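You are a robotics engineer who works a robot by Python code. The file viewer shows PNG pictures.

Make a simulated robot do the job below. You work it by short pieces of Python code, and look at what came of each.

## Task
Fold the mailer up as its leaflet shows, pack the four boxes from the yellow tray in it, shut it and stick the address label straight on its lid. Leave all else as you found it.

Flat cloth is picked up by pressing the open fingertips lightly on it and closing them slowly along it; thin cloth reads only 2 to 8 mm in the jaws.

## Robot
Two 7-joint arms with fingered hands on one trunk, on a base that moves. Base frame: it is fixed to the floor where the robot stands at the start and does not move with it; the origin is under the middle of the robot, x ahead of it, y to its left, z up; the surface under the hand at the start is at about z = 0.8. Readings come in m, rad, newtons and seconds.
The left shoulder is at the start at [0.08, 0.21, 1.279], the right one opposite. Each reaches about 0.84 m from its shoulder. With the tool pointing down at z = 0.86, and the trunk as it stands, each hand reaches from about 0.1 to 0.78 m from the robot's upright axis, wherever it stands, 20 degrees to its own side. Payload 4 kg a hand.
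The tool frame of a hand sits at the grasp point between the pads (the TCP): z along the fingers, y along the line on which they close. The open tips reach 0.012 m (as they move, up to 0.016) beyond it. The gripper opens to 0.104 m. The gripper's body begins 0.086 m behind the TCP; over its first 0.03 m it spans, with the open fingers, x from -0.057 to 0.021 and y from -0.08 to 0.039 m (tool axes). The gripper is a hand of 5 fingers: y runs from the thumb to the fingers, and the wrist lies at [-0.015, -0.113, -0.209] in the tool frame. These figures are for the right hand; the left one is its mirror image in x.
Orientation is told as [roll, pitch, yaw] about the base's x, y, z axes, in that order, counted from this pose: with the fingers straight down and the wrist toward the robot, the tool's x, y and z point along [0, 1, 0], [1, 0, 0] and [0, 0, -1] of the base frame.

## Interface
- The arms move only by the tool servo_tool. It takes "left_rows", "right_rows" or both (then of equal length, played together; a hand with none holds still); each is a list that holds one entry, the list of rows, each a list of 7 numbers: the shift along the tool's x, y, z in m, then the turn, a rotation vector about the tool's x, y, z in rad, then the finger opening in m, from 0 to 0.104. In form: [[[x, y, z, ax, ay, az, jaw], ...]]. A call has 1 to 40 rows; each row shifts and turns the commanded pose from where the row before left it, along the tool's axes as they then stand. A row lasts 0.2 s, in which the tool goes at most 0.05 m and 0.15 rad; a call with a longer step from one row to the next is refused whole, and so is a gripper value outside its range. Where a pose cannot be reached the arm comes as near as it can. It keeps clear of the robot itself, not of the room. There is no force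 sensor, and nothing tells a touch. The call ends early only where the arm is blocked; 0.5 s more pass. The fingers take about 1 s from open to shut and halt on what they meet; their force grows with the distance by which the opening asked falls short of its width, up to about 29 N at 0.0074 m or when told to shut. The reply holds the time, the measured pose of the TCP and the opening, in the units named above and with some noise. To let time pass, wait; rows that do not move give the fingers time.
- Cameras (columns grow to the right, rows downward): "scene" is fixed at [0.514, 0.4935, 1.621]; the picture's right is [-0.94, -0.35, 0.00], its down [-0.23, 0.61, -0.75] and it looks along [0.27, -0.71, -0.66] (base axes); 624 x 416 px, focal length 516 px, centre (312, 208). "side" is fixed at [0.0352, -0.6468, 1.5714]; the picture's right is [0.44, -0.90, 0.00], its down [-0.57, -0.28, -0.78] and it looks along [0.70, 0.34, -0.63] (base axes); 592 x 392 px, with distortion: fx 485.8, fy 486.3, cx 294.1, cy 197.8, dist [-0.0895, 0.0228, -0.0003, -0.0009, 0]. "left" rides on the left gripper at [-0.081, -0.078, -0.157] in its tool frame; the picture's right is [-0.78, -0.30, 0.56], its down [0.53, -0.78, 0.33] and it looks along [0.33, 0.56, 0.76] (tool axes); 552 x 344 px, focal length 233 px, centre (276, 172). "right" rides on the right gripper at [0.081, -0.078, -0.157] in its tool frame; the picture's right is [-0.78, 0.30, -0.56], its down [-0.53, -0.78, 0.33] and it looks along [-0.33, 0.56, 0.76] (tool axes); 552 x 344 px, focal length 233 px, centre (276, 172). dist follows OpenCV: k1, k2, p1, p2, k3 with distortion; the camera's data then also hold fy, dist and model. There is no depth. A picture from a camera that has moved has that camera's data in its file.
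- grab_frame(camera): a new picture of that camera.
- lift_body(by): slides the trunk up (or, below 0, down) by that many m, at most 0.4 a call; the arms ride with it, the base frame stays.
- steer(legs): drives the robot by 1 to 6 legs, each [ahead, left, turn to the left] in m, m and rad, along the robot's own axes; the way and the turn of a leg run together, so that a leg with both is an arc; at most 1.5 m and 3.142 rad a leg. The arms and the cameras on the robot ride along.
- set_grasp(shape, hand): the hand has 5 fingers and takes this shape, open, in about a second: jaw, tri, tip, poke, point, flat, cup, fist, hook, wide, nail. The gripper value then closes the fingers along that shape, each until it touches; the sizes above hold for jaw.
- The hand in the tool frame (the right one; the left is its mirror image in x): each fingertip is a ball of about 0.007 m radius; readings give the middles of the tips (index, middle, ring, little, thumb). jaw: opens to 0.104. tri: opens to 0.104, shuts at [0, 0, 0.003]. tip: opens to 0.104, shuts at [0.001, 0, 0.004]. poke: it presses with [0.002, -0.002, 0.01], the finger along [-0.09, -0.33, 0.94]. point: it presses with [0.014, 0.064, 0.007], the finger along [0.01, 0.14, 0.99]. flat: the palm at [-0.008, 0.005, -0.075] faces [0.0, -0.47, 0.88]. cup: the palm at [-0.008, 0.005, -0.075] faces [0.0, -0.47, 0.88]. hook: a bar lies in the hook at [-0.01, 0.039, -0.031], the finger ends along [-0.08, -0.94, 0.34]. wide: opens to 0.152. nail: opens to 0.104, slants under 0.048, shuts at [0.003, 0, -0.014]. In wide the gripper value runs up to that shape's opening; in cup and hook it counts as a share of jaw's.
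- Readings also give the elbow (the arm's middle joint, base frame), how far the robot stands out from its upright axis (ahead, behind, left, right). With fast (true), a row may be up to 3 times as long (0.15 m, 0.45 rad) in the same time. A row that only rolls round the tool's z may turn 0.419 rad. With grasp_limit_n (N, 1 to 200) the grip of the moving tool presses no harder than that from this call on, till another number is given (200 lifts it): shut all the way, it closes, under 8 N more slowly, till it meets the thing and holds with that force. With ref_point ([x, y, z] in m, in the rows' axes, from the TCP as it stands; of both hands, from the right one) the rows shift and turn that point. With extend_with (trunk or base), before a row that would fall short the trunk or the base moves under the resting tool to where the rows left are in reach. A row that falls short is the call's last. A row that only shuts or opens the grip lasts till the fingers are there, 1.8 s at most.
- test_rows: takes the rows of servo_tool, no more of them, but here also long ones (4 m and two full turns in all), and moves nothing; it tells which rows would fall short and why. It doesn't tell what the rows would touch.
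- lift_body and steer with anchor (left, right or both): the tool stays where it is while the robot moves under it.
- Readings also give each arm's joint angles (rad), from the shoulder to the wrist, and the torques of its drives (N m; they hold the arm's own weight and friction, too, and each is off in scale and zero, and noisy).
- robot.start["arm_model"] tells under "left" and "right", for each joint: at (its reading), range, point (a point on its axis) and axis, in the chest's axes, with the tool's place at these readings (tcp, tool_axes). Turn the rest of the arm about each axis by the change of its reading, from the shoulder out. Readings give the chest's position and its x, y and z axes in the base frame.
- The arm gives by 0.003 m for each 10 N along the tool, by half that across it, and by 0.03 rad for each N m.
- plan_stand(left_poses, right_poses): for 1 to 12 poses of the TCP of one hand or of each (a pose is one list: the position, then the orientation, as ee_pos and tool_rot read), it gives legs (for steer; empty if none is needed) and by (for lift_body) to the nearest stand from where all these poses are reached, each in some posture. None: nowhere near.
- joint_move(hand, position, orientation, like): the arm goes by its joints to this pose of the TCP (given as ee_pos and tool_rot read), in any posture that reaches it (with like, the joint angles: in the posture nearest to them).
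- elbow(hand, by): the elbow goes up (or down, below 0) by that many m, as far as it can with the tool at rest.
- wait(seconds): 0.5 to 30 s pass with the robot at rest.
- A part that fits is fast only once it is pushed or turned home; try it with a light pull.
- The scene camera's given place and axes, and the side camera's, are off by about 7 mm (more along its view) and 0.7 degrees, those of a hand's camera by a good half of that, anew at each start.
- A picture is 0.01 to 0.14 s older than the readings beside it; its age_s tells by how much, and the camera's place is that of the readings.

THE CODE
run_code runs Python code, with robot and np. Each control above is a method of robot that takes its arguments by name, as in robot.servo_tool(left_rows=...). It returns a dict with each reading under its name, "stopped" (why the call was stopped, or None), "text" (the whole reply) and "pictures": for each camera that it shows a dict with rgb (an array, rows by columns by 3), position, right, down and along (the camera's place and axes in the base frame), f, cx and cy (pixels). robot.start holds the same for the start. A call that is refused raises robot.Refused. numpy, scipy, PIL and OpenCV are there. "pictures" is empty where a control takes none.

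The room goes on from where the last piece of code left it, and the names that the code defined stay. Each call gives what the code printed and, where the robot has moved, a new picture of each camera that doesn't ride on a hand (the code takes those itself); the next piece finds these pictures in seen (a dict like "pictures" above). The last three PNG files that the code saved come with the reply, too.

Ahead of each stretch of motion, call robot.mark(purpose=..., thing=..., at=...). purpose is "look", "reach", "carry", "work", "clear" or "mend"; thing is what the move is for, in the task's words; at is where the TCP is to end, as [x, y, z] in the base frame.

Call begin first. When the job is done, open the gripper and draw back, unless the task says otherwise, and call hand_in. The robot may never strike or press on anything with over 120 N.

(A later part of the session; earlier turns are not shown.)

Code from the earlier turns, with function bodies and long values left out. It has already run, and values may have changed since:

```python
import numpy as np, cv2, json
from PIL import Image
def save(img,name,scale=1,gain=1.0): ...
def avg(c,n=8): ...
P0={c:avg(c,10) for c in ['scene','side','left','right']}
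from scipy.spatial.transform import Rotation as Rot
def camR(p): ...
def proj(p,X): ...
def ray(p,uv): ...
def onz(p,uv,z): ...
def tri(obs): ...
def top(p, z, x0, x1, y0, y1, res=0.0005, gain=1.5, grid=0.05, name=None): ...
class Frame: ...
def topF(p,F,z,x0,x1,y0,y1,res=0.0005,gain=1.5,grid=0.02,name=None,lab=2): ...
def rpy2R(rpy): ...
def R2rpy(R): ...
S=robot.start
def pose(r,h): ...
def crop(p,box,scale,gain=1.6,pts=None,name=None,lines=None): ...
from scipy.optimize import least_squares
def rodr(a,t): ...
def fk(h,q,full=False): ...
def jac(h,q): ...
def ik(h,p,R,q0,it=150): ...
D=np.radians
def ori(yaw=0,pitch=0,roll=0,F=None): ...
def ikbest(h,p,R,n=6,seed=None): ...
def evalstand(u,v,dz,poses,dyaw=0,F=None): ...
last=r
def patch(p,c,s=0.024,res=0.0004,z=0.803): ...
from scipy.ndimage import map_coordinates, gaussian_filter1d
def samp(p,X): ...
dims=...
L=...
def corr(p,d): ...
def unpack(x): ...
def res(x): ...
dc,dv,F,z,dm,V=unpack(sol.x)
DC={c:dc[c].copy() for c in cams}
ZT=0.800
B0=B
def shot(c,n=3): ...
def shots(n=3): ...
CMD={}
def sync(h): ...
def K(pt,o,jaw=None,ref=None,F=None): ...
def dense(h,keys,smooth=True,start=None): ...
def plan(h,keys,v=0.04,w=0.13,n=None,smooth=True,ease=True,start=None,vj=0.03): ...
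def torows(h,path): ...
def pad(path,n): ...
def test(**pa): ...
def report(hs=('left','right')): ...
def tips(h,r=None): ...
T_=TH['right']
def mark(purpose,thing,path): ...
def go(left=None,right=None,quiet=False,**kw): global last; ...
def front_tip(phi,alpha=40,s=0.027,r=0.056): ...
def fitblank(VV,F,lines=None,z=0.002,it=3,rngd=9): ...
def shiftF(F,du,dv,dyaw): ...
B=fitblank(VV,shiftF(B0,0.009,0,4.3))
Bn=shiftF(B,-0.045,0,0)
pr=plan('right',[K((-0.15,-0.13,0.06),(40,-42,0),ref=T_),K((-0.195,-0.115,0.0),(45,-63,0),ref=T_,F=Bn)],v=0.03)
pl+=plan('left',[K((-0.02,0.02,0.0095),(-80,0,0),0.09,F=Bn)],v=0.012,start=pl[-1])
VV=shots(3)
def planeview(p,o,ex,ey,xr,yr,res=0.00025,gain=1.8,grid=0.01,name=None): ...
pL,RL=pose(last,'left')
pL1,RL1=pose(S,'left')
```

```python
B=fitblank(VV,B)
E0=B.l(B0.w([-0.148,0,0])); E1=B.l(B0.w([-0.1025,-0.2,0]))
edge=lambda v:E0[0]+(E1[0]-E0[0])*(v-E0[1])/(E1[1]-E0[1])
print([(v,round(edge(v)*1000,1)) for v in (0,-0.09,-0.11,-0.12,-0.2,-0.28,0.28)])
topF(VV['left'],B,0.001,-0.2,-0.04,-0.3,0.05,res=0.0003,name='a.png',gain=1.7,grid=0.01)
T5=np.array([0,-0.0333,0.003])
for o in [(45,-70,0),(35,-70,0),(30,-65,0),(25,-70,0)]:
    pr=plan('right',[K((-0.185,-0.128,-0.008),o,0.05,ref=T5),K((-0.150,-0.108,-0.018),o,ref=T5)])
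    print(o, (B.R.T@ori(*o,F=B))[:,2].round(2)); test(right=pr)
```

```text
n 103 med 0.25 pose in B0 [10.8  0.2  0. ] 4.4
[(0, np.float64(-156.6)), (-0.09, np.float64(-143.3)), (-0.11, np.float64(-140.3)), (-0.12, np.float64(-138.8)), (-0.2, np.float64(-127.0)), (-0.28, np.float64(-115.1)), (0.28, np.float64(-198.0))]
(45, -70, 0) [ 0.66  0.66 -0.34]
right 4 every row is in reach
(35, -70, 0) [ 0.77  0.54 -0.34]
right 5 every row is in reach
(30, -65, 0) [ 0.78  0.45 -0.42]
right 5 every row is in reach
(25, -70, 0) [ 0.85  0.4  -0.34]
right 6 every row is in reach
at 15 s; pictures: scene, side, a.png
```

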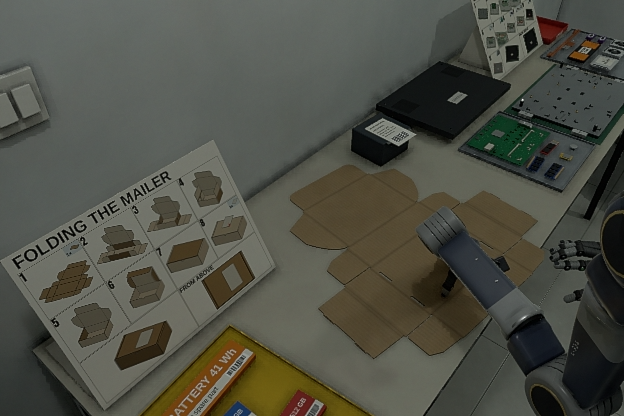

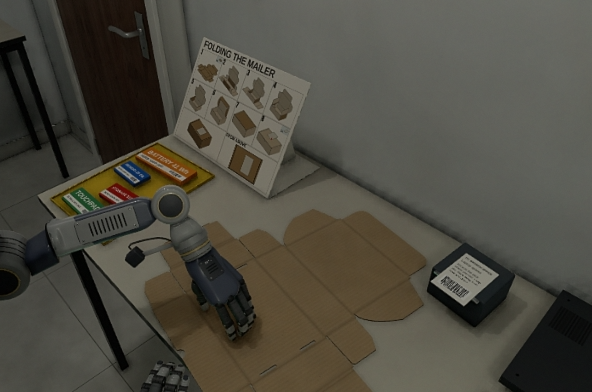

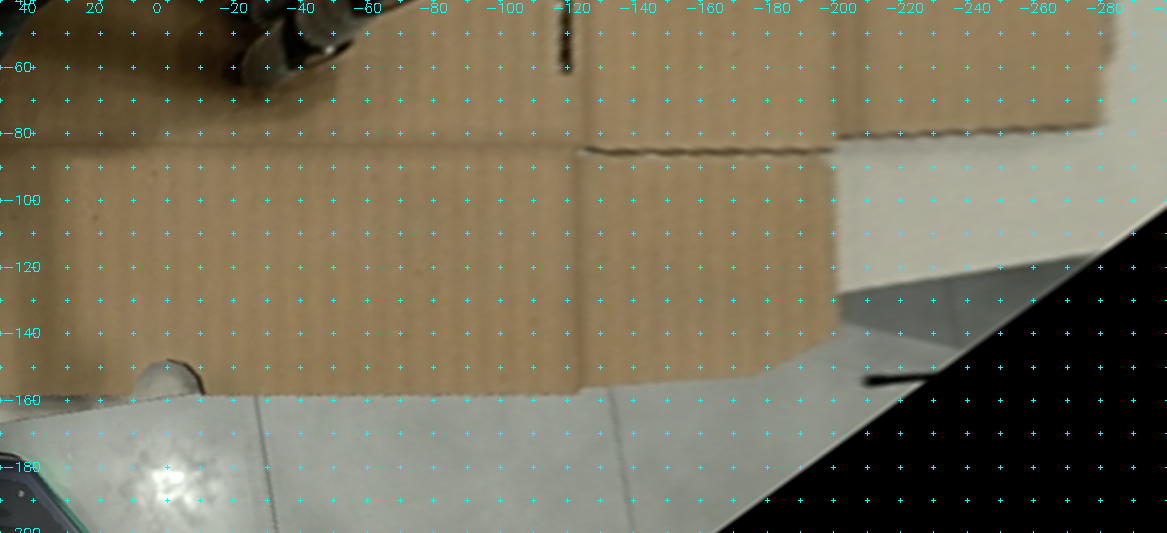

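```python
pl=plan('left',[K((-0.055,0.02,0.02),(-80,0,0),0.085),K((-0.025,0.02,0.02),(-80,0,0),0.08),K((-0.02,0.02,0.008),(-80,0,0),0.08)],v=0.016)
o=(35,-70,0)
pr=plan('right',[K((-0.185,-0.128,-0.010),o,0.05,ref=T5),K((-0.150,-0.110,-0.018),o,ref=T5)],v=0.02,vj=0.015)
mark('reach','mailer front wall',pr)
go(left=pl,right=pr)
print((B.l(tips('right'))*1000).round(1))
def face(phi,r,off=0.0105):
    f=D(phi); return np.array([-0.0813,0.001])+r*np.array([-np.cos(f),np.sin(f)])+off*np.array([-np.sin(f),-np.cos(f)])
pts_=[((-0.1495,0.001),-70),((-0.148,0.011),-70),(face(25,0.064),-70),(face(35,0.060),-68),(face(50,0.058),-62)]
pr=plan('right',[K((t[0],-0.110+0.003*i,t[1]),(35,p,0),ref=T5) for i,(t,p) in enumerate(pts_)],v=0.011)
mark('work','mailer front wall',pr)
go(right=pr)
print((B.l(tips('right'))*1000).round(1))
VV=shots(2)
save(VV['left']['rgb'],'left.png',2,1.3); save(VV['right']['rgb'],'right.png',2,1.3)
```

```text
t 16.4 chest z 1.278
left tcp [-21.8  20.6  14.2] ypr [-80.2  -0.5   0.2] err [-1.8  0.6  6.2] [-0.4 -0.3 -0.2] gap 0.078 q [-0.5   0.25  0.41  1.4   0.52 -1.41 -1.25] tau [1.17, 3.06, -0.19, 6.03, -0.44, 0.6, -0.14]
right tcp [-143.7 -106.3   15.4] ypr [ 35.5 -70.1  -0.2] err [-0.7 -1.2  1.1] [ 0.  -0.1  0.4] gap 0.0496 q [ 0.35 -0.32  0.1   1.    2.11 -1.57 -2.52] tau [-0.41, 0.3, 0.36, 4.49, 0.62, -0.86, 0.03]
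[[-135.4  -93.2   44.2]
 [-125.  -106.1   45.9]
 [-118.9 -121.1   46.7]
 [-119.1 -140.3   51.7]
 [-150.1 -110.6  -16.5]]
t 18.5 chest z 1.2786
left tcp [-19.4  20.   15.4] ypr [-79.8  -0.1   0.3] err [ 0.6 -0.   7.4] [-0.1 -0.3  0.2] gap 0.0792 q [-0.5   0.26  0.41  1.41  0.51 -1.41 -1.25] tau [0.05, 1.33, -0.71, 3.38, -0.27, -0.27, -0.1]
right tcp [-116.7  -91.5   68.8] ypr [ 35.1 -61.7  -0.1] err [-0.7 -1.  -0.7] [-0.2  0.2  0. ] gap 0.0496 q [ 0.31 -0.47  0.02  1.44  2.03 -1.23 -2.29] tau [-0.77, 0.41, -1.28, 7.55, 1.78, -1.73, 0.08]
[[-104.9  -76.2   95.2]
 [ -94.4  -89.    96.7]
 [ -88.3 -104.    98.1]
 [ -87.9 -122.6  104.6]
 [-126.8  -98.4   38.4]]
at 19 s; pictures: scene, side, left.png, right.png
```

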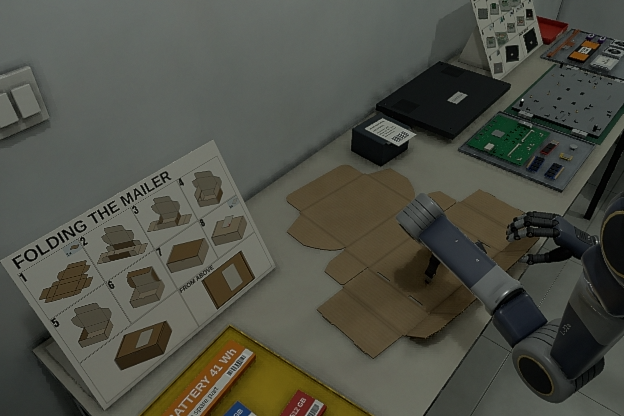

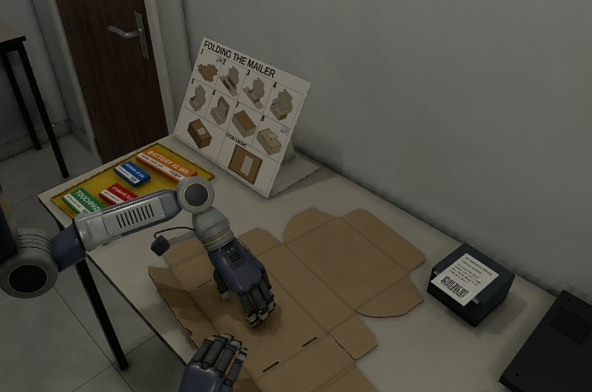

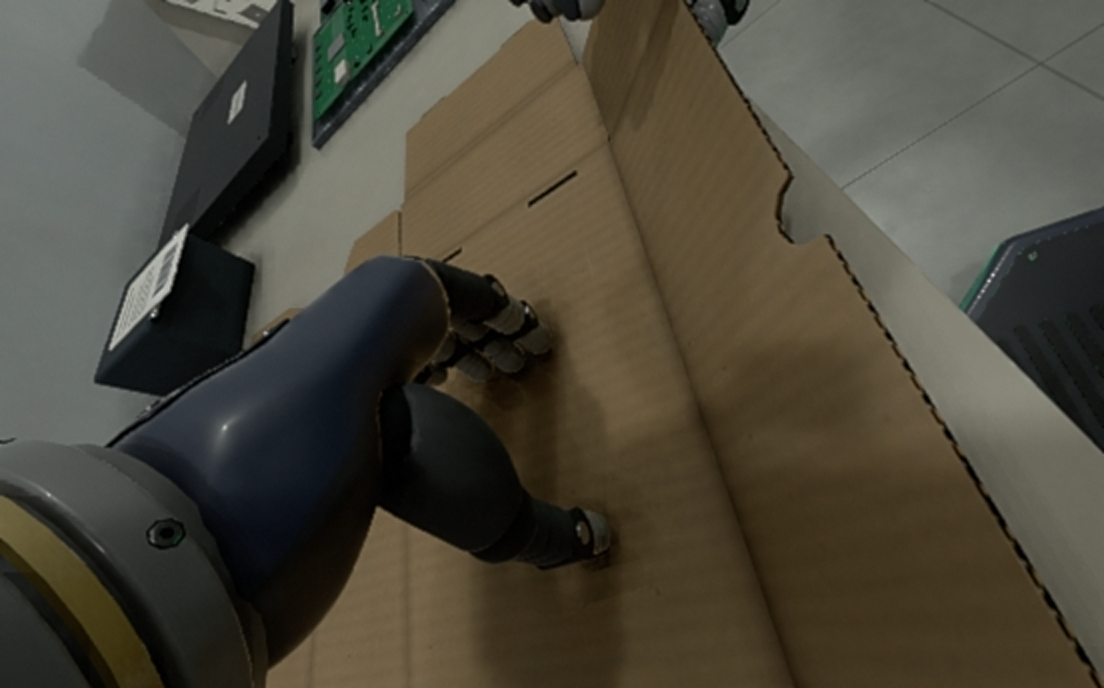

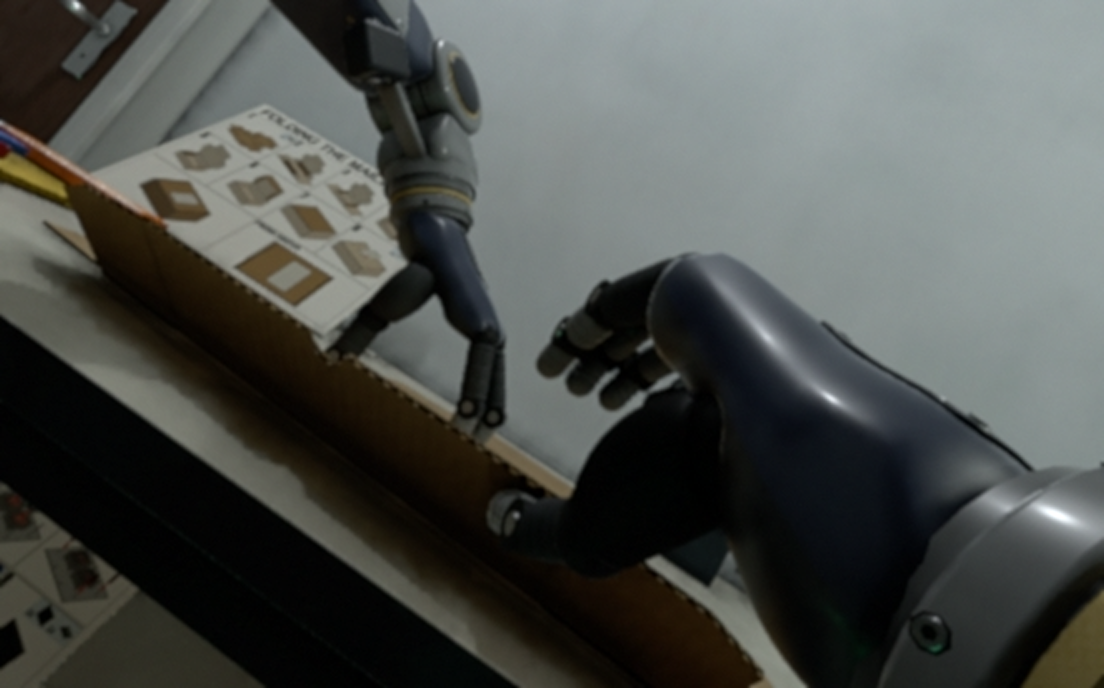

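```python
# panels in flat coordinates (mm): name -> (parent, hinge point, hinge axis, outline)
def mk():
    Pn={}
    Pn['floor']=(None,None,None,[(-81.3,-125.7),(81.3,-125.7),(81.3,125.7),(-81.3,125.7)])
    Pn['front']=('floor',(-81.3,0),(0,1),[(-81.3,-122.4),(-156.5,-122.4),(-156.5,-10),(-150,-7),(-146.5,0),(-150,7),(-156.5,10),(-156.5,122.4),(-81.3,122.4)])
    Pn['back']=('floor',(81.3,0),(0,-1),[(81.3,-122.4),(156.3,-122.4),(156.3,122.4),(81.3,122.4)])
    Pn['lid']=('back',(156.3,0),(0,-1),[(156.3,-114.2),(315.6,-114.2),(315.6,114.2),(156.3,114.2)])
    Pn['tuck']=('lid',(315.6,0),(0,-1),[(315.6,-109.3),(368,-109.3),(379,-105),(384,-94),(384,94),(379,105),(368,109.3),(315.6,109.3)])
    for s,n in((1,'L'),(-1,'R')):
        m=lambda pts:[(a,s*b) for a,b in pts]
        Pn['ef'+n]=('front',(0,s*122.4),(s,0),m([(-84,122.4),(-84,196),(-87,199.2),(-139,199.2),(-150.5,175),(-154,122.4)]))
        Pn['eb'+n]=('back',(0,s*122.4),(s,0),m([(84,122.4),(84,196),(87,199.2),(139,199.2),(150.5,175),(154,122.4)]))
        Pn['out'+n]=('floor',(0,s*125.7),(s,0),m([(-83,125.7),(-83,201.2),(83,201.2),(83,125.7)]))
        Pn['sp'+n]=('out'+n,(0,s*201.2),(s,0),m([(-79,201.2),(-79,208.2),(79,208.2),(79,201.2)]))
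        Pn['in'+n]=('sp'+n,(0,s*208.2),(s,0),m([(-79,208.2),(-75.5,280),(-58,280),(-57,283),(-30,283),(-29,280),(29,280),(30,283),(57,283),(58,280),(75.5,280),(79,208.2)]))
        Pn['d'+n]=('lid',(0,s*114.2),(s,0),m([(158.5,114.2),(161,128),(170,143),(188,160),(208,172),(228,180),(287,180),(309,114.2)]))
    return Pn
PN=mk(); HZ=0.0015
ANG={k:0.0 for k in PN if k!='floor'}
def ptf(name,ang):
    par,hp,ax,_=PN[name]
    if par is None: return np.eye(3),np.zeros(3)
    Rp,tp=ptf(par,ang); Rh=rodr(np.array([*ax,0.]),D(ang[name])); c=np.array([hp[0]/1000,hp[1]/1000,HZ])
    return Rp@Rh,tp+Rp@(c-Rh@c)
def ppt(name,uv,ang=None,h=0.0):
    R,t=ptf(name,ang or ANG); uv=np.asarray(uv,float)/1000
    return np.concatenate([uv,np.full(uv.shape[:-1]+(1,),HZ+h)],-1)@R.T+t
def wires(F,ang,tilt=None):
    out=[]
    for n,(a,b,c,ol) in PN.items():
        X=ppt(n,ol+[ol[0]],ang)
        X=np.vstack([np.linspace(X[i],X[i+1],6)[:-1] for i in range(len(X)-1)]+[X[-1:]])
        if tilt is not None: X=X@Rot.from_rotvec([tilt[0],tilt[1],0]).as_matrix().T+[0,0,tilt[2]]
        out.append(F.w(X))
    return out
BOX={'scene':(250,90,580,390),'side':(110,120,450,392),'left':(0,0,552,344),'right':(0,0,552,344)}
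def over(c,name=None,F=None,ang=None,scale=None,box=None,gain=1.7,tilt=None,V=None,pts=None,wire=True):
    box=box or BOX[c]; scale=scale or (4 if c in('scene','side') else 2.5)
    return crop((V or VV)[c],box,scale,gain,lines=wires(F or B,ang or ANG,tilt) if wire else None,name=name,pts=pts)
B1=B
B=fitblank(VV,shiftF(B,0.004,0,1.0),lines=[l for l in L if l[4]=='c' and l[1]!='uf' and l[3][0]>-140])
ANG['front']=45
over('scene','a.png'); over('side','b.png'); over('left','c.png');
```

```text
n 77 med 0.26 pose in B0 [15.4  3.6  0. ] 5.29
at 19 s; pictures: a.png, b.png, c.png
```

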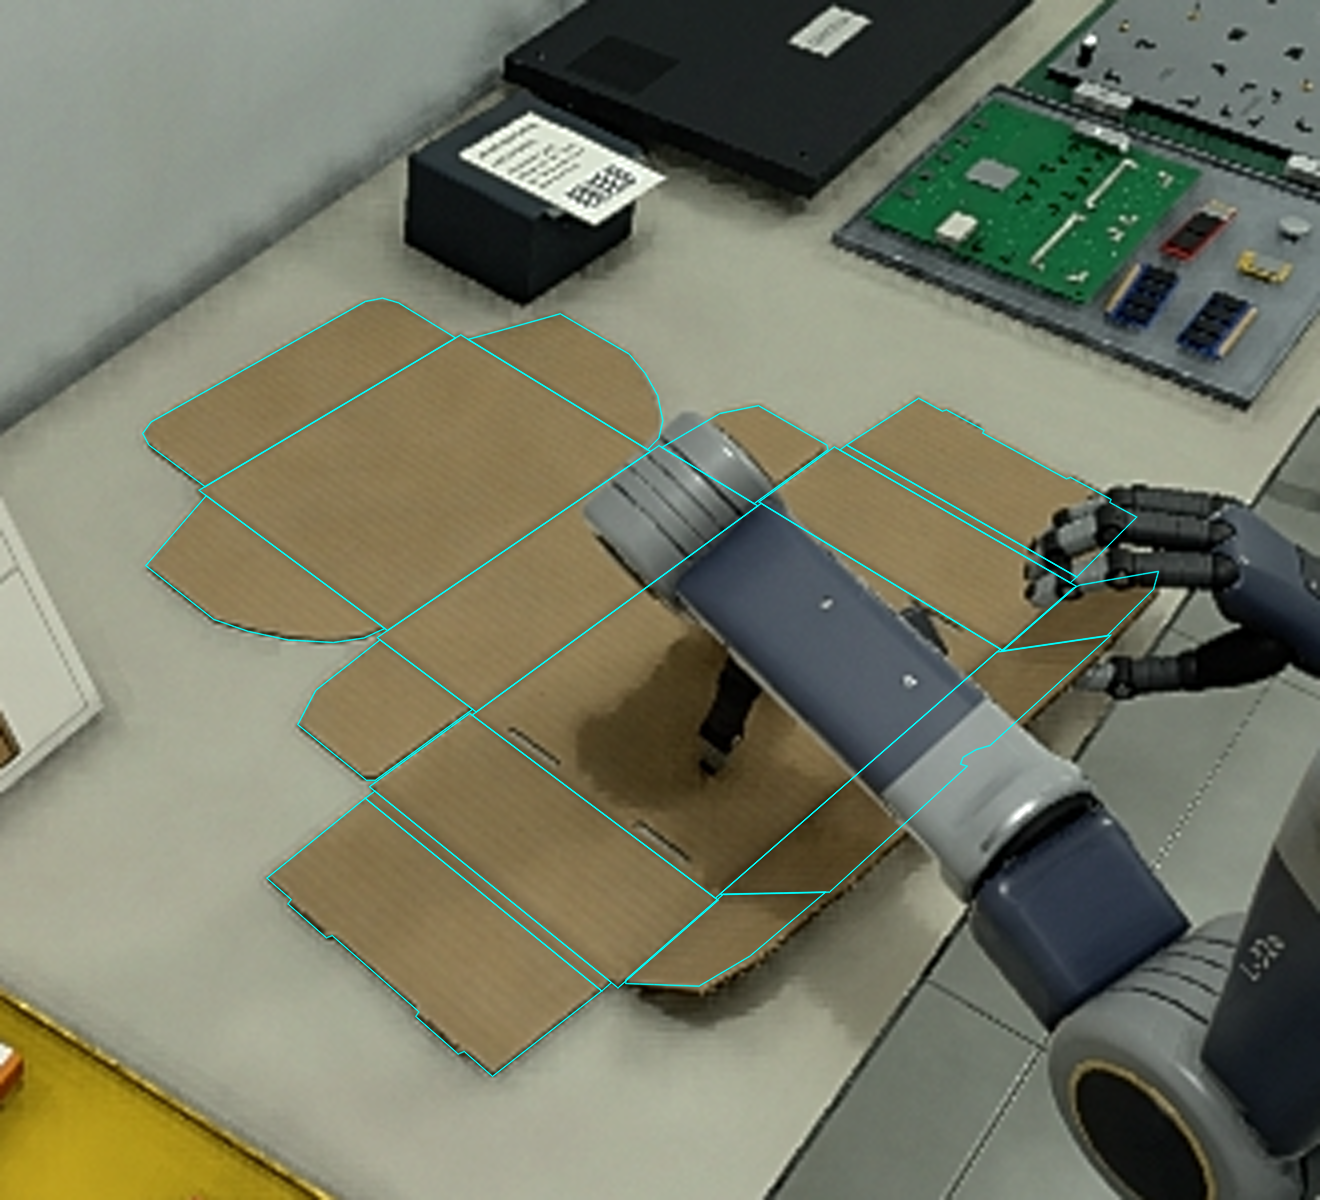

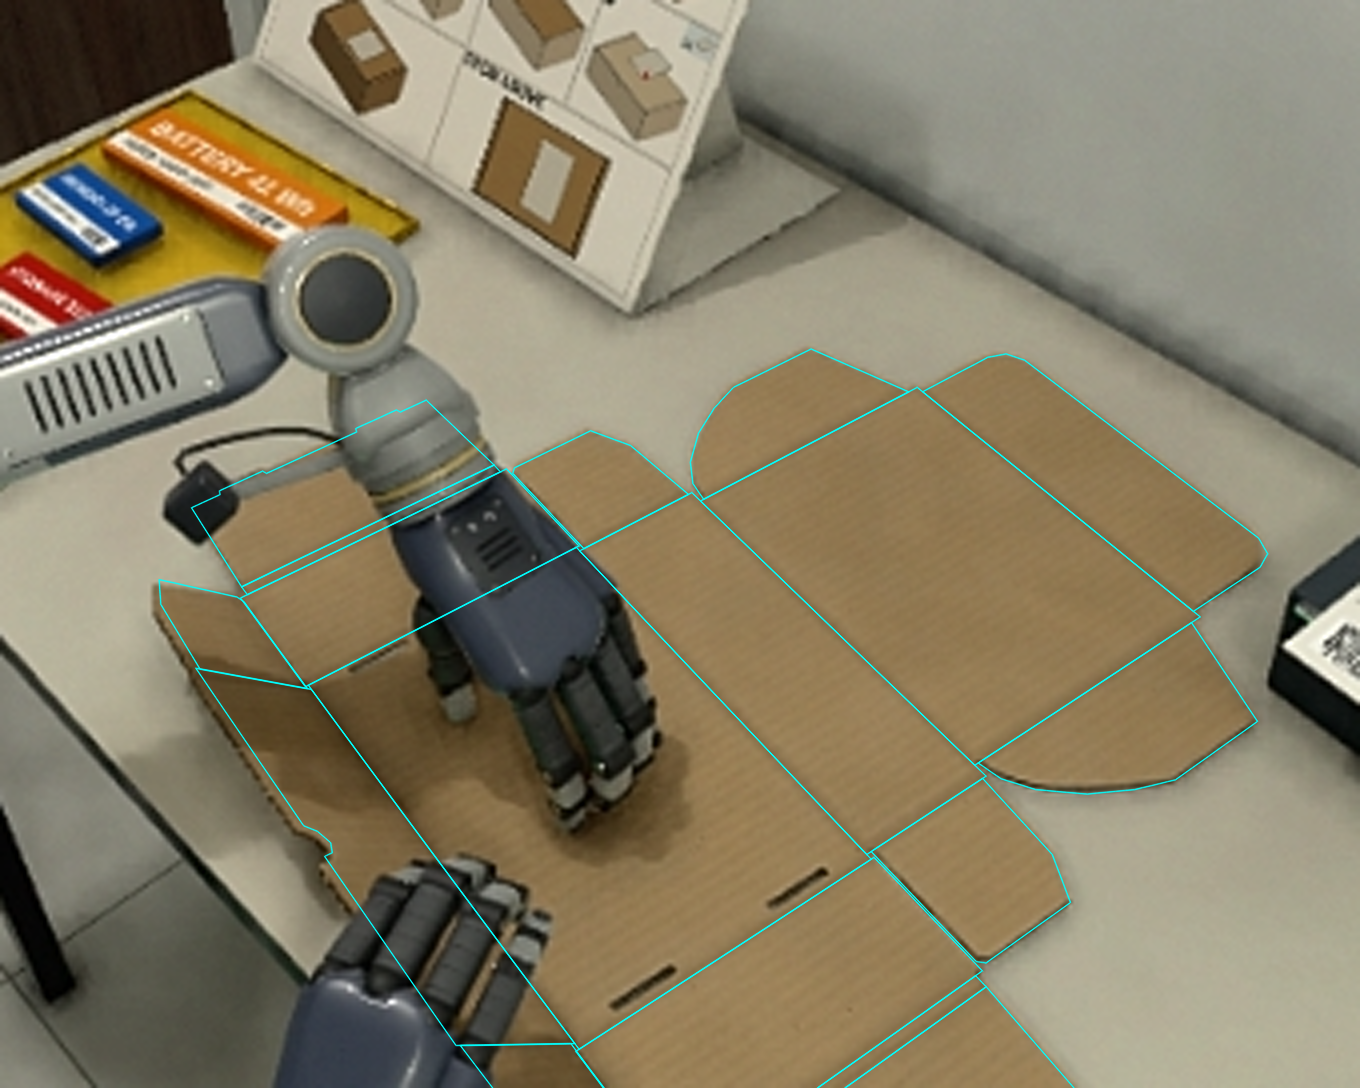

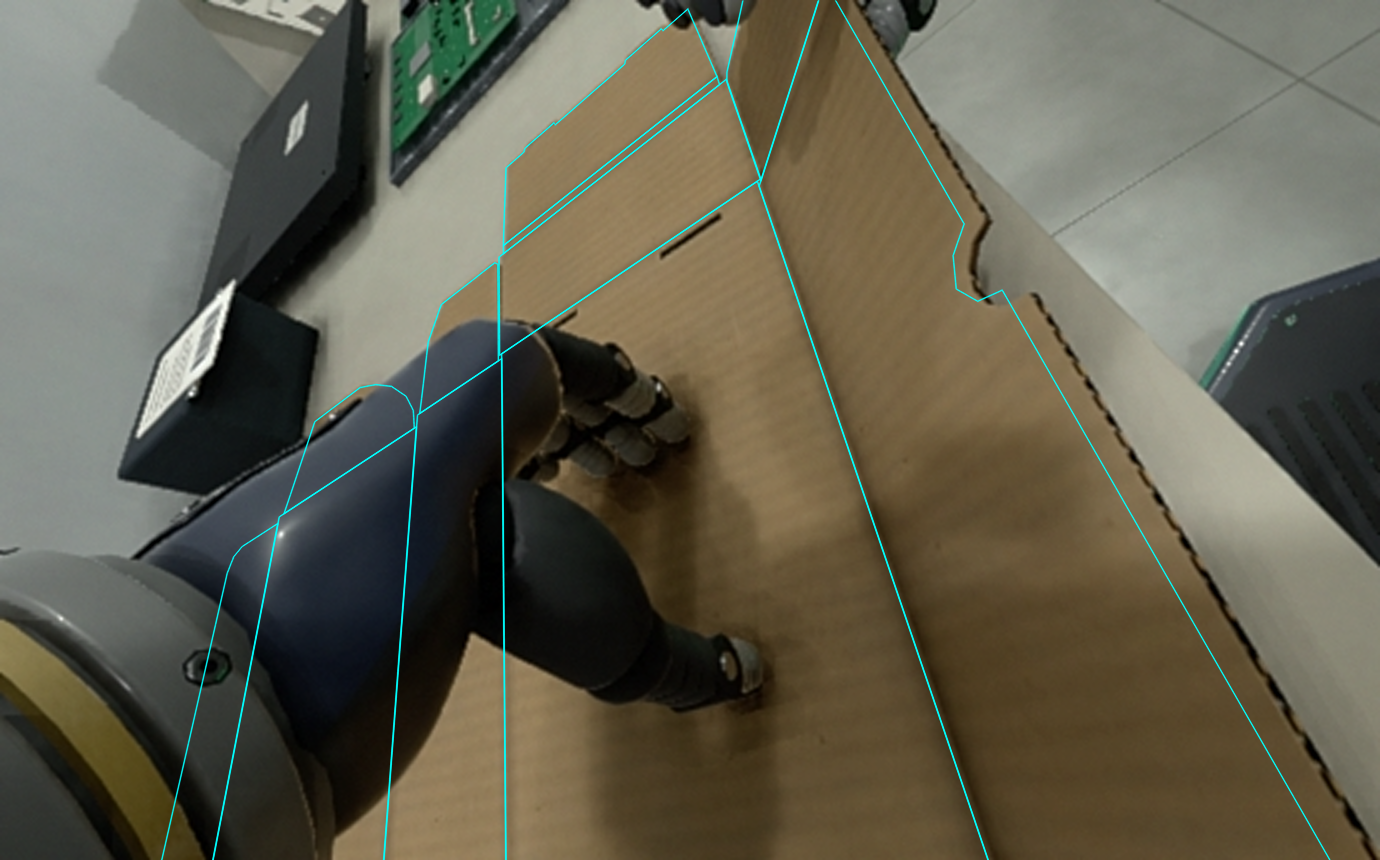

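```python
pl=plan('left',[(CMD['left'][0]-[0,0,0.0035],CMD['left'][1],None)],v=0.004)
go(left=pl)
ks=[]
for phi,r_,v_,p_ in [(55,.062,-0.092,-60),(70,.064,-0.085,-55),(85,.065,-0.08,-50),(100,.065,-0.08,-45),(110,.065,-0.08,-42)]:
    t=face(phi,r_,0.011); ks.append(K((t[0],v_,t[1]),(36,p_,0),0.06,ref=T5+[0,-0.005,0]))
pr=plan('right',ks,v=0.012)
mark('work','mailer front wall',pr)
go(right=pr)
print((B.l(tips('right'))*1000).round(1)); print((B.l(tips('left'))*1000).round(1))
VV=shots(2)
NF=[l for l in L if l[4]=='c' and l[1]!='uf' and l[3][0]>-140]
B=fitblank(VV,B,lines=NF)
ANG['front']=108
over('scene','a.png'); over('side','b.png'); over('left','c.png');
```

```text
t 19.2 chest z 1.2787
left tcp [-23.7  17.6  13.9] ypr [-80.8  -0.3   0.5] err [0.9 0.2 9.4] [-0.2 -0.5  0.1] gap 0.0759 q [-0.5   0.26  0.41  1.4   0.51 -1.4  -1.25] tau [-0.12, 1.02, -1.3, 1.78, -0.76, -0.28, -0.2]
right tcp [-124.1  -93.1   69.2] ypr [ 34.3 -61.8  -0.1] err [-1.8 -1.5 -0.3] [-0.1  0.1  0.1] gap 0.0484 q [ 0.31 -0.47  0.02  1.44  2.04 -1.23 -2.29] tau [-0.56, 1.33, -1.34, 7.29, 1.86, -1.68, 0.06]
t 21.5 chest z 1.2784
left tcp [-23.8  17.6  13.9] ypr [-80.8  -0.3   0.5] err [0.8 0.2 9.4] [-0.2 -0.6  0.1] gap 0.0766 q [-0.5   0.26  0.41  1.4   0.51 -1.4  -1.25] tau [-0.16, 1.09, -0.79, 2.34, -0.71, -0.33, -0.16]
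right tcp [-51.9 -63.6  94.4] ypr [ 36.2 -41.9  -0. ] err [-3.9  0.8  0.7] [-0.1  0.1  0.2] gap 0.0587 q [ 0.14 -0.33 -0.1   1.74  1.42 -0.76 -1.59] tau [-0.13, 3.1, -0.13, 7.4, 1.17, 0.58, -0.15]
[[-31.1 -41.2 115.1]
 [-21.6 -54.9 116. ]
 [-14.6 -69.1 118.9]
 [ -8.9 -85.1 129.9]
 [-73.5 -76.5  68.2]]
[[-22.2 -28.9   9.8]
 [ -6.1 -25.1  10.5]
 [ 10.  -24.4  14.7]
 [ 26.2 -23.3  29. ]
 [-31.   62.1  11. ]]
n 80 med 0.25 pose in B0 [15.7  4.2  0. ] 5.32
at 21 s; pictures: scene, side, a.png, b.png, c.png
```

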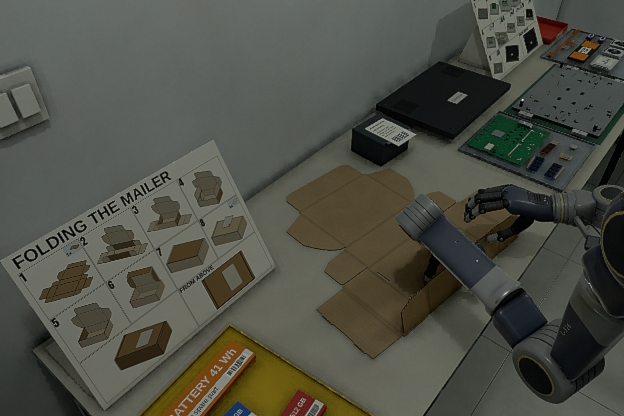

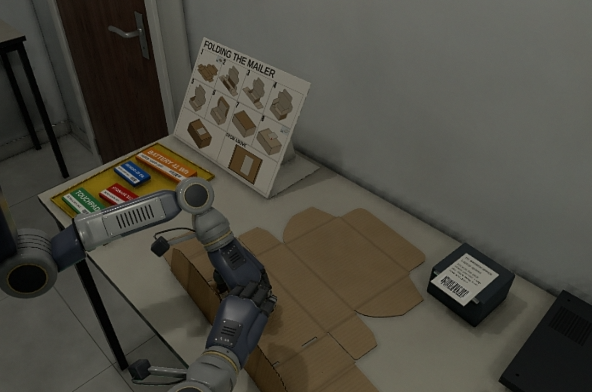

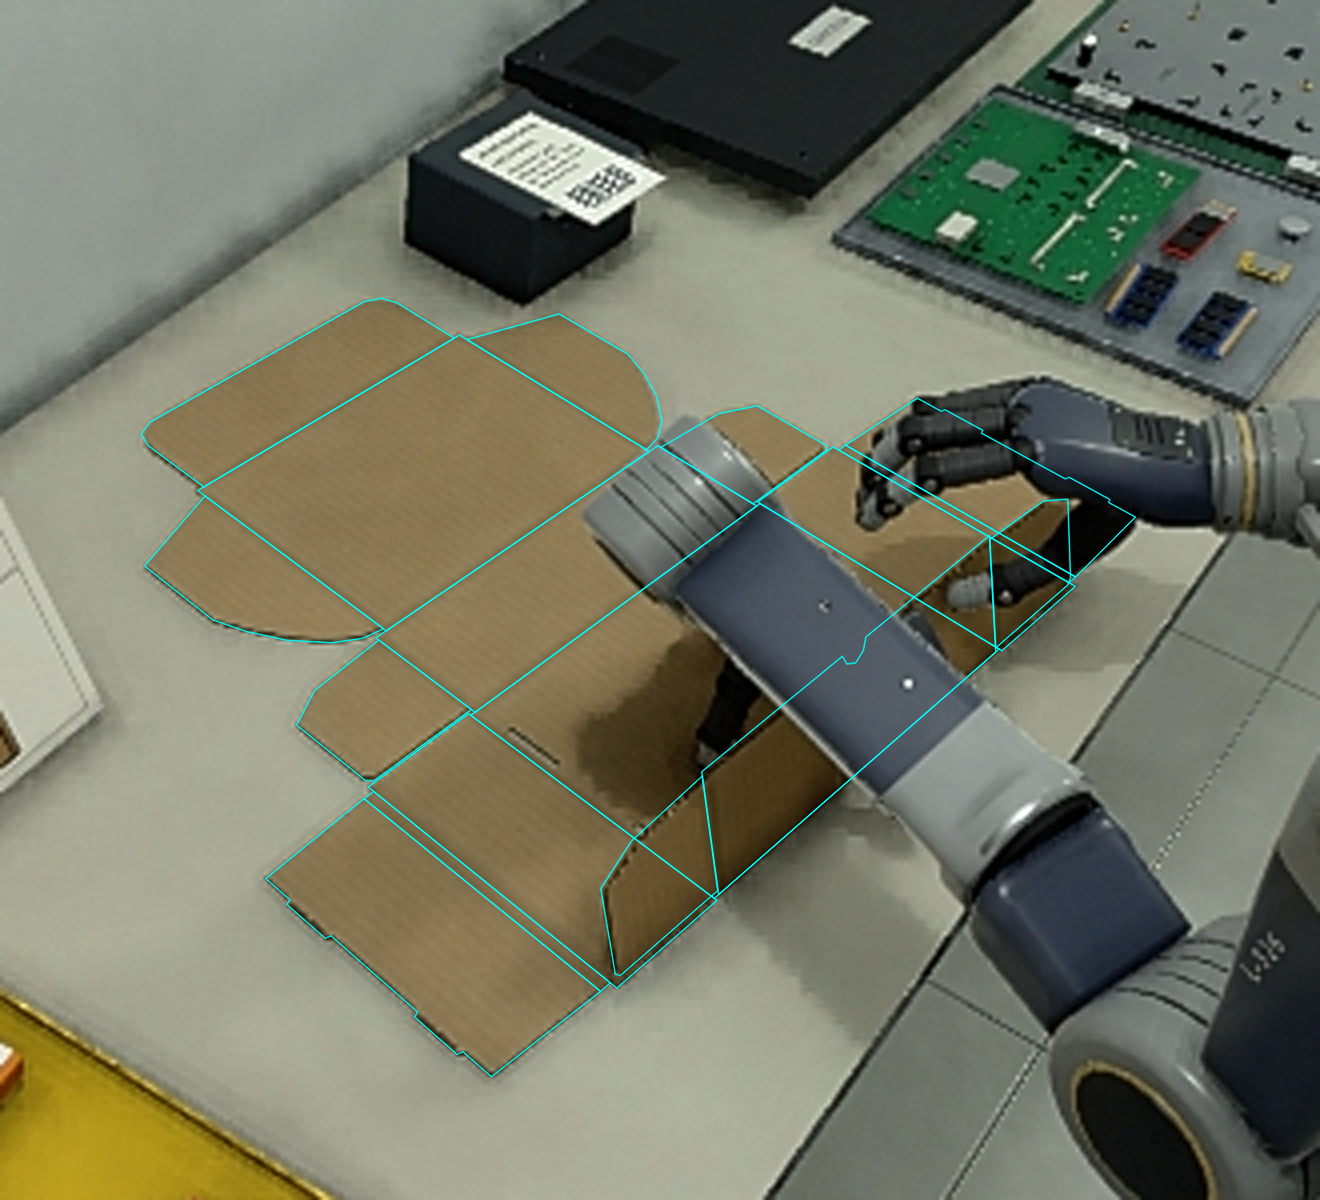

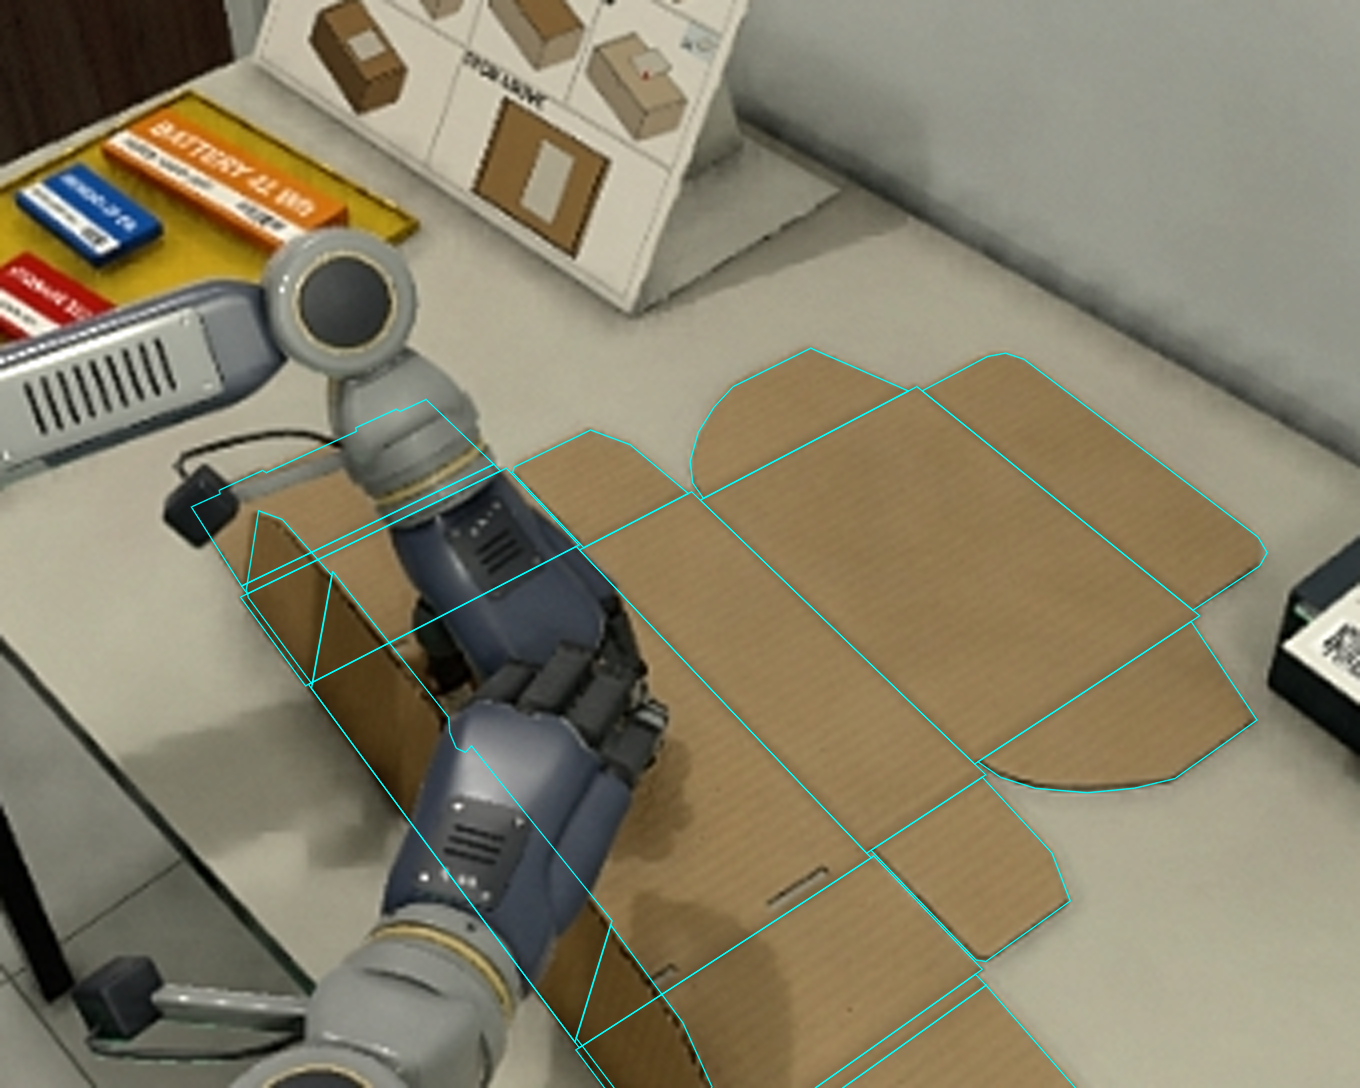

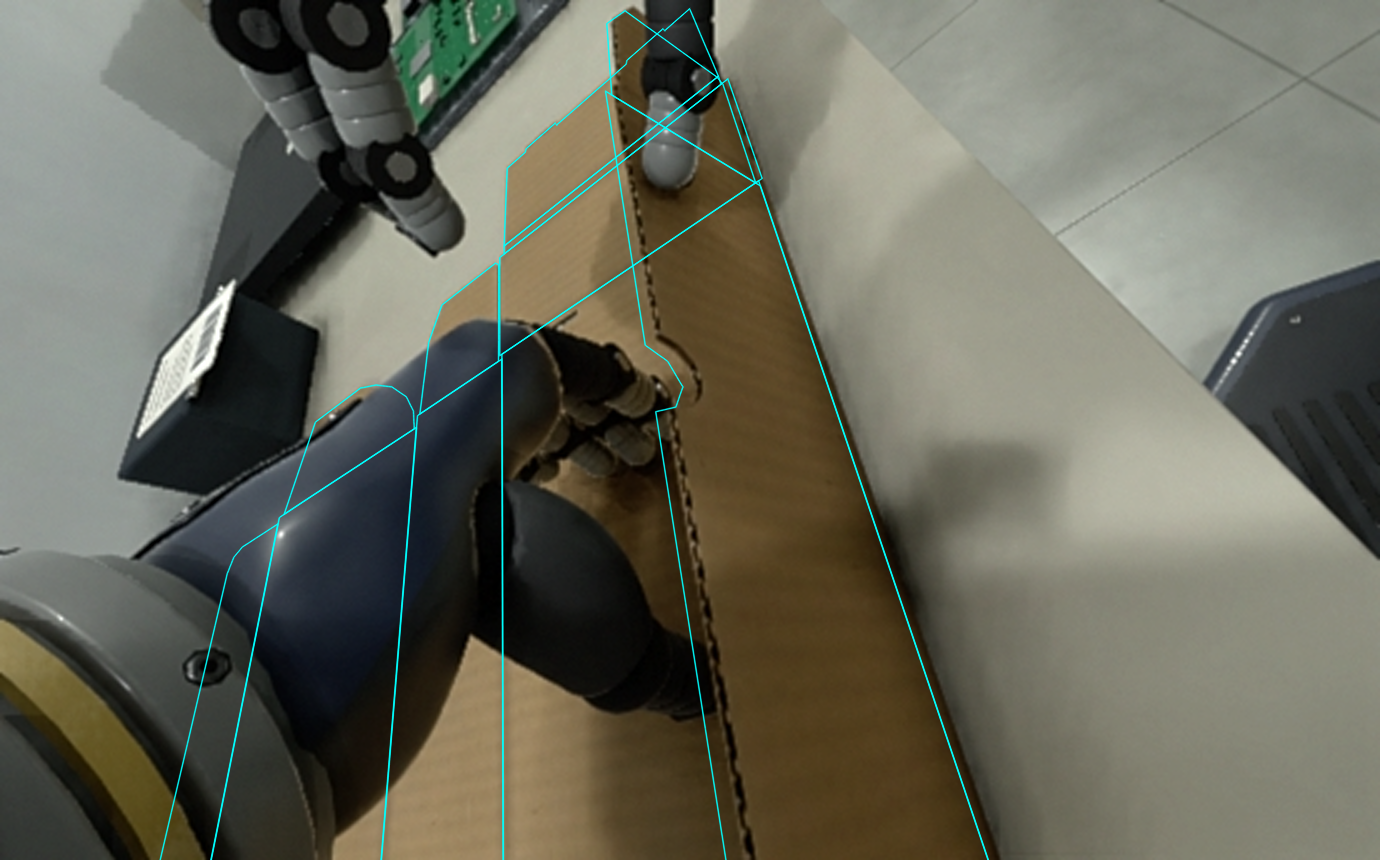

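```python
def solveang(c,uv,hinge,panel,e0,e1,a0=None,V=None,h=0.0):
    p=(V or VV)[c]; d=ray(p,uv)
    def f(a):
        an=dict(ANG); an[hinge]=a[0]; X=B.w(ppt(panel,[e0,e1],an,h))
        if np.allclose(e0,e1): return (proj(p,X[0])-uv)
        q=proj(p,X); t=q[1]-q[0]; t/=np.linalg.norm(t); w=np.asarray(uv)-q[0]
        return [t[0]*w[1]-t[1]*w[0]]
    s=least_squares(f,[ANG[hinge] if a0 is None else a0]); return round(float(s.x[0]),1),np.round(s.fun,1)
print(solveang('left',np.array([700,580])/2.5,'front','front',(-156.5,20),(-156.5,100)))
T6=T5+[0,-0.005,0]
ks=[]
for phi,r_,v_,p_ in [(90,.065,-0.08,-43),(68,.064,-0.08,-45)]:
    t=face(phi,r_,0.011); ks.append(K((t[0],v_,t[1]),(36,p_,0),0.06,ref=T6))
pr=plan('right',ks,v=0.014)
mark('work','mailer front wall',pr)
go(right=pr)
VV=shots(2)
ANG['front']=80
over('scene','a.png'); over('left','c.png');
```

```text
(103.9, array([-0.]))
t 23.0 chest z 1.2784
left tcp [-24.1  17.1  13.9] ypr [-80.8  -0.3   0.5] err [0.9 0.2 9.4] [-0.2 -0.5  0.1] gap 0.0766 q [-0.5   0.26  0.41  1.4   0.51 -1.41 -1.25] tau [0.22, 1.3, -0.93, 2.77, -0.76, -0.27, -0.16]
right tcp [-96.6 -65.2  86.3] ypr [ 35.7 -45.1   0.1] err [-1.4  0.1  0.9] [ 0.1 -0.1 -0.3] gap 0.0594 q [ 0.18 -0.48 -0.07  1.76  1.63 -0.83 -1.85] tau [-0.47, 0.54, -0.25, 6.29, 0.86, -0.27, 0.03]
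at 23 s; pictures: scene, side, a.png, c.png
```

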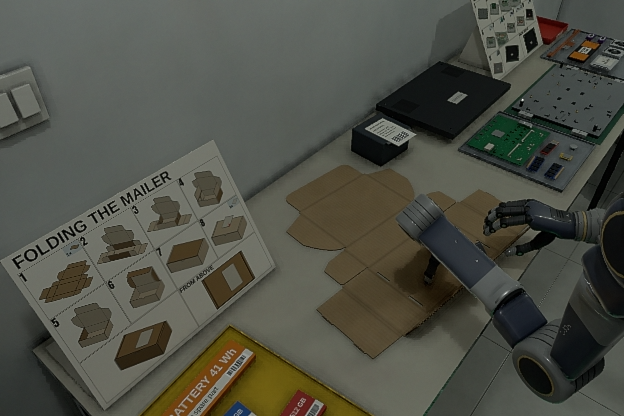

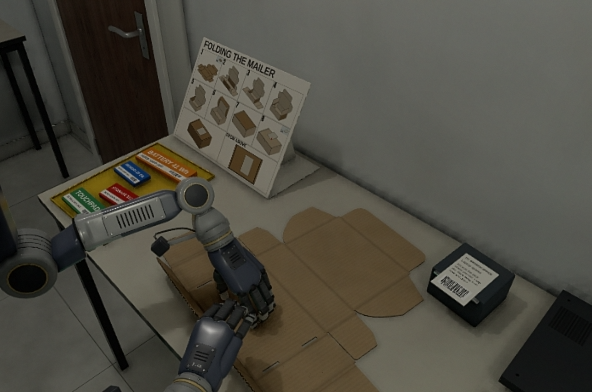

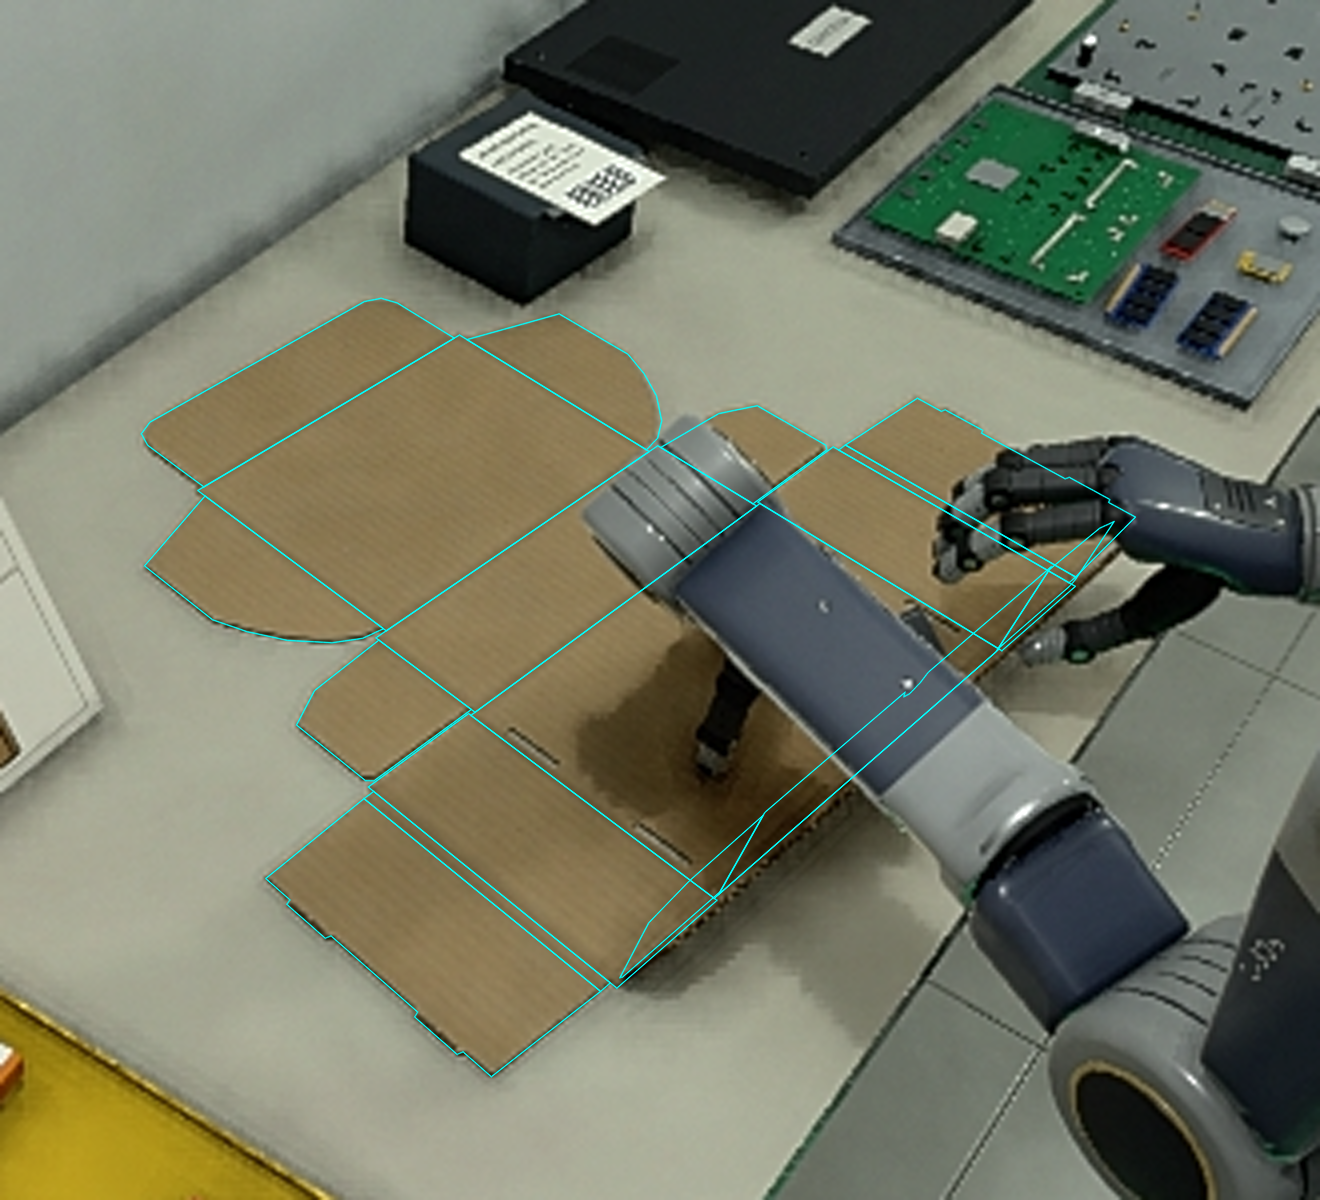

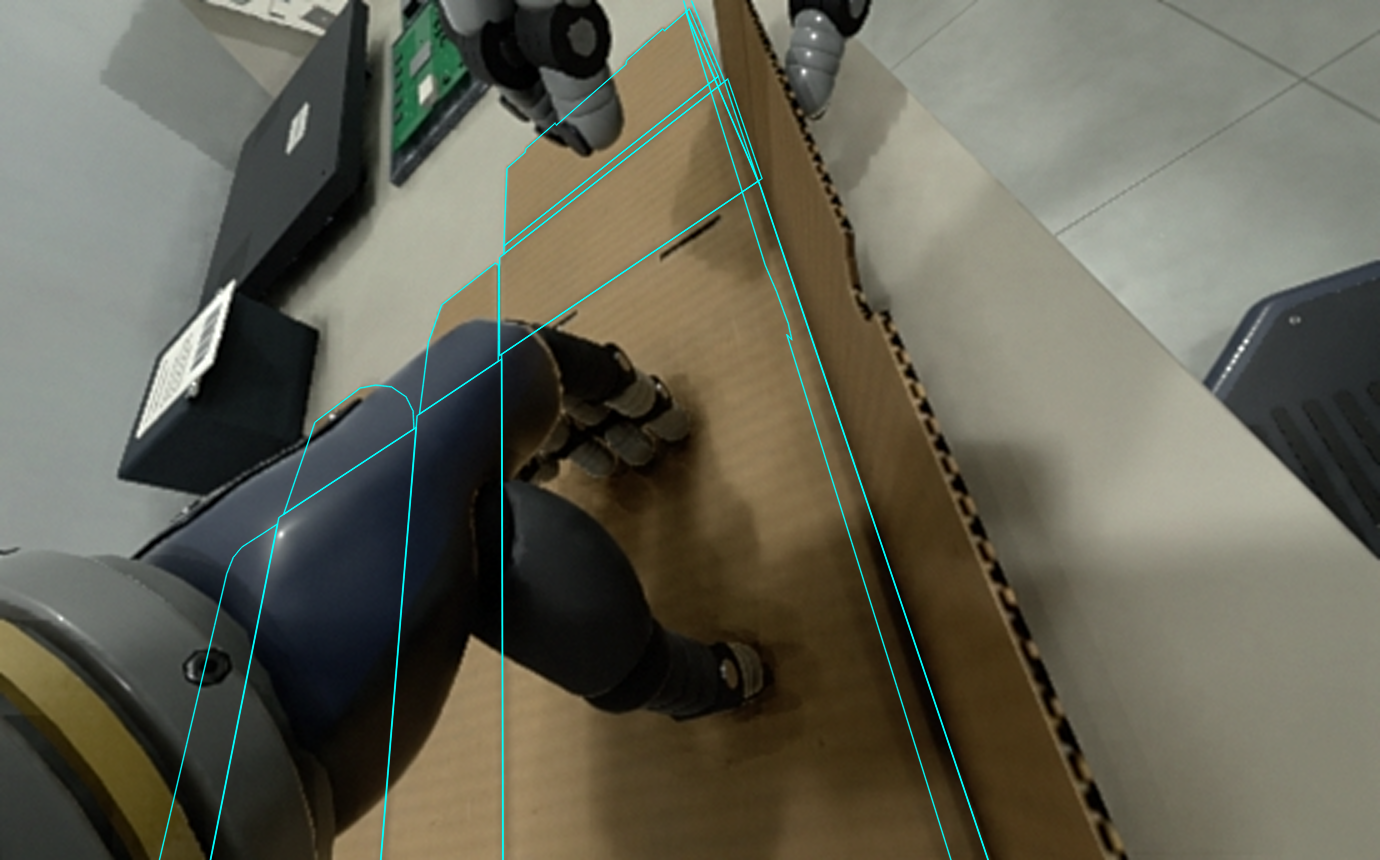

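```python
ANG['front']=65
print(solveang('left',np.array([1000,580])/2.5,'front','front',(-156.5,20),(-156.5,100)))
ks=[]
for phi,r_,v_,p_ in [(52,.062,-0.08,-50),(38,.062,-0.08,-58)]:
    t=face(phi,r_,0.011); ks.append(K((t[0],v_,t[1]),(36,p_,0),0.06,ref=T6))
pr=plan('right',ks,v=0.014)
mark('work','mailer front wall',pr)
go(right=pr)
VV=shots(2)
ANG['front']=50
over('scene','a.png'); over('left','c.png');
```

```text
(65.1, array([-0.]))
t 24.2 chest z 1.2784
left tcp [-24.1  17.1  13.9] ypr [-80.8  -0.3   0.5] err [0.9 0.2 9.4] [-0.2 -0.5  0.1] gap 0.0766 q [-0.5   0.26  0.41  1.4   0.51 -1.41 -1.25] tau [-0.2, 0.95, -0.72, 2.25, -0.92, -0.35, -0.1]
right tcp [-121.9  -69.4   65. ] ypr [ 36.7 -58.   -1. ] err [0.7 0.2 0.4] [-0.4 -0.4 -0.2] gap 0.0596 q [ 0.29 -0.49 -0.04  1.5   1.98 -1.12 -2.27] tau [-0.89, -0.43, -0.07, 5.8, 0.77, -0.75, 0.07]
at 24 s; pictures: scene, side, a.png, c.png
```

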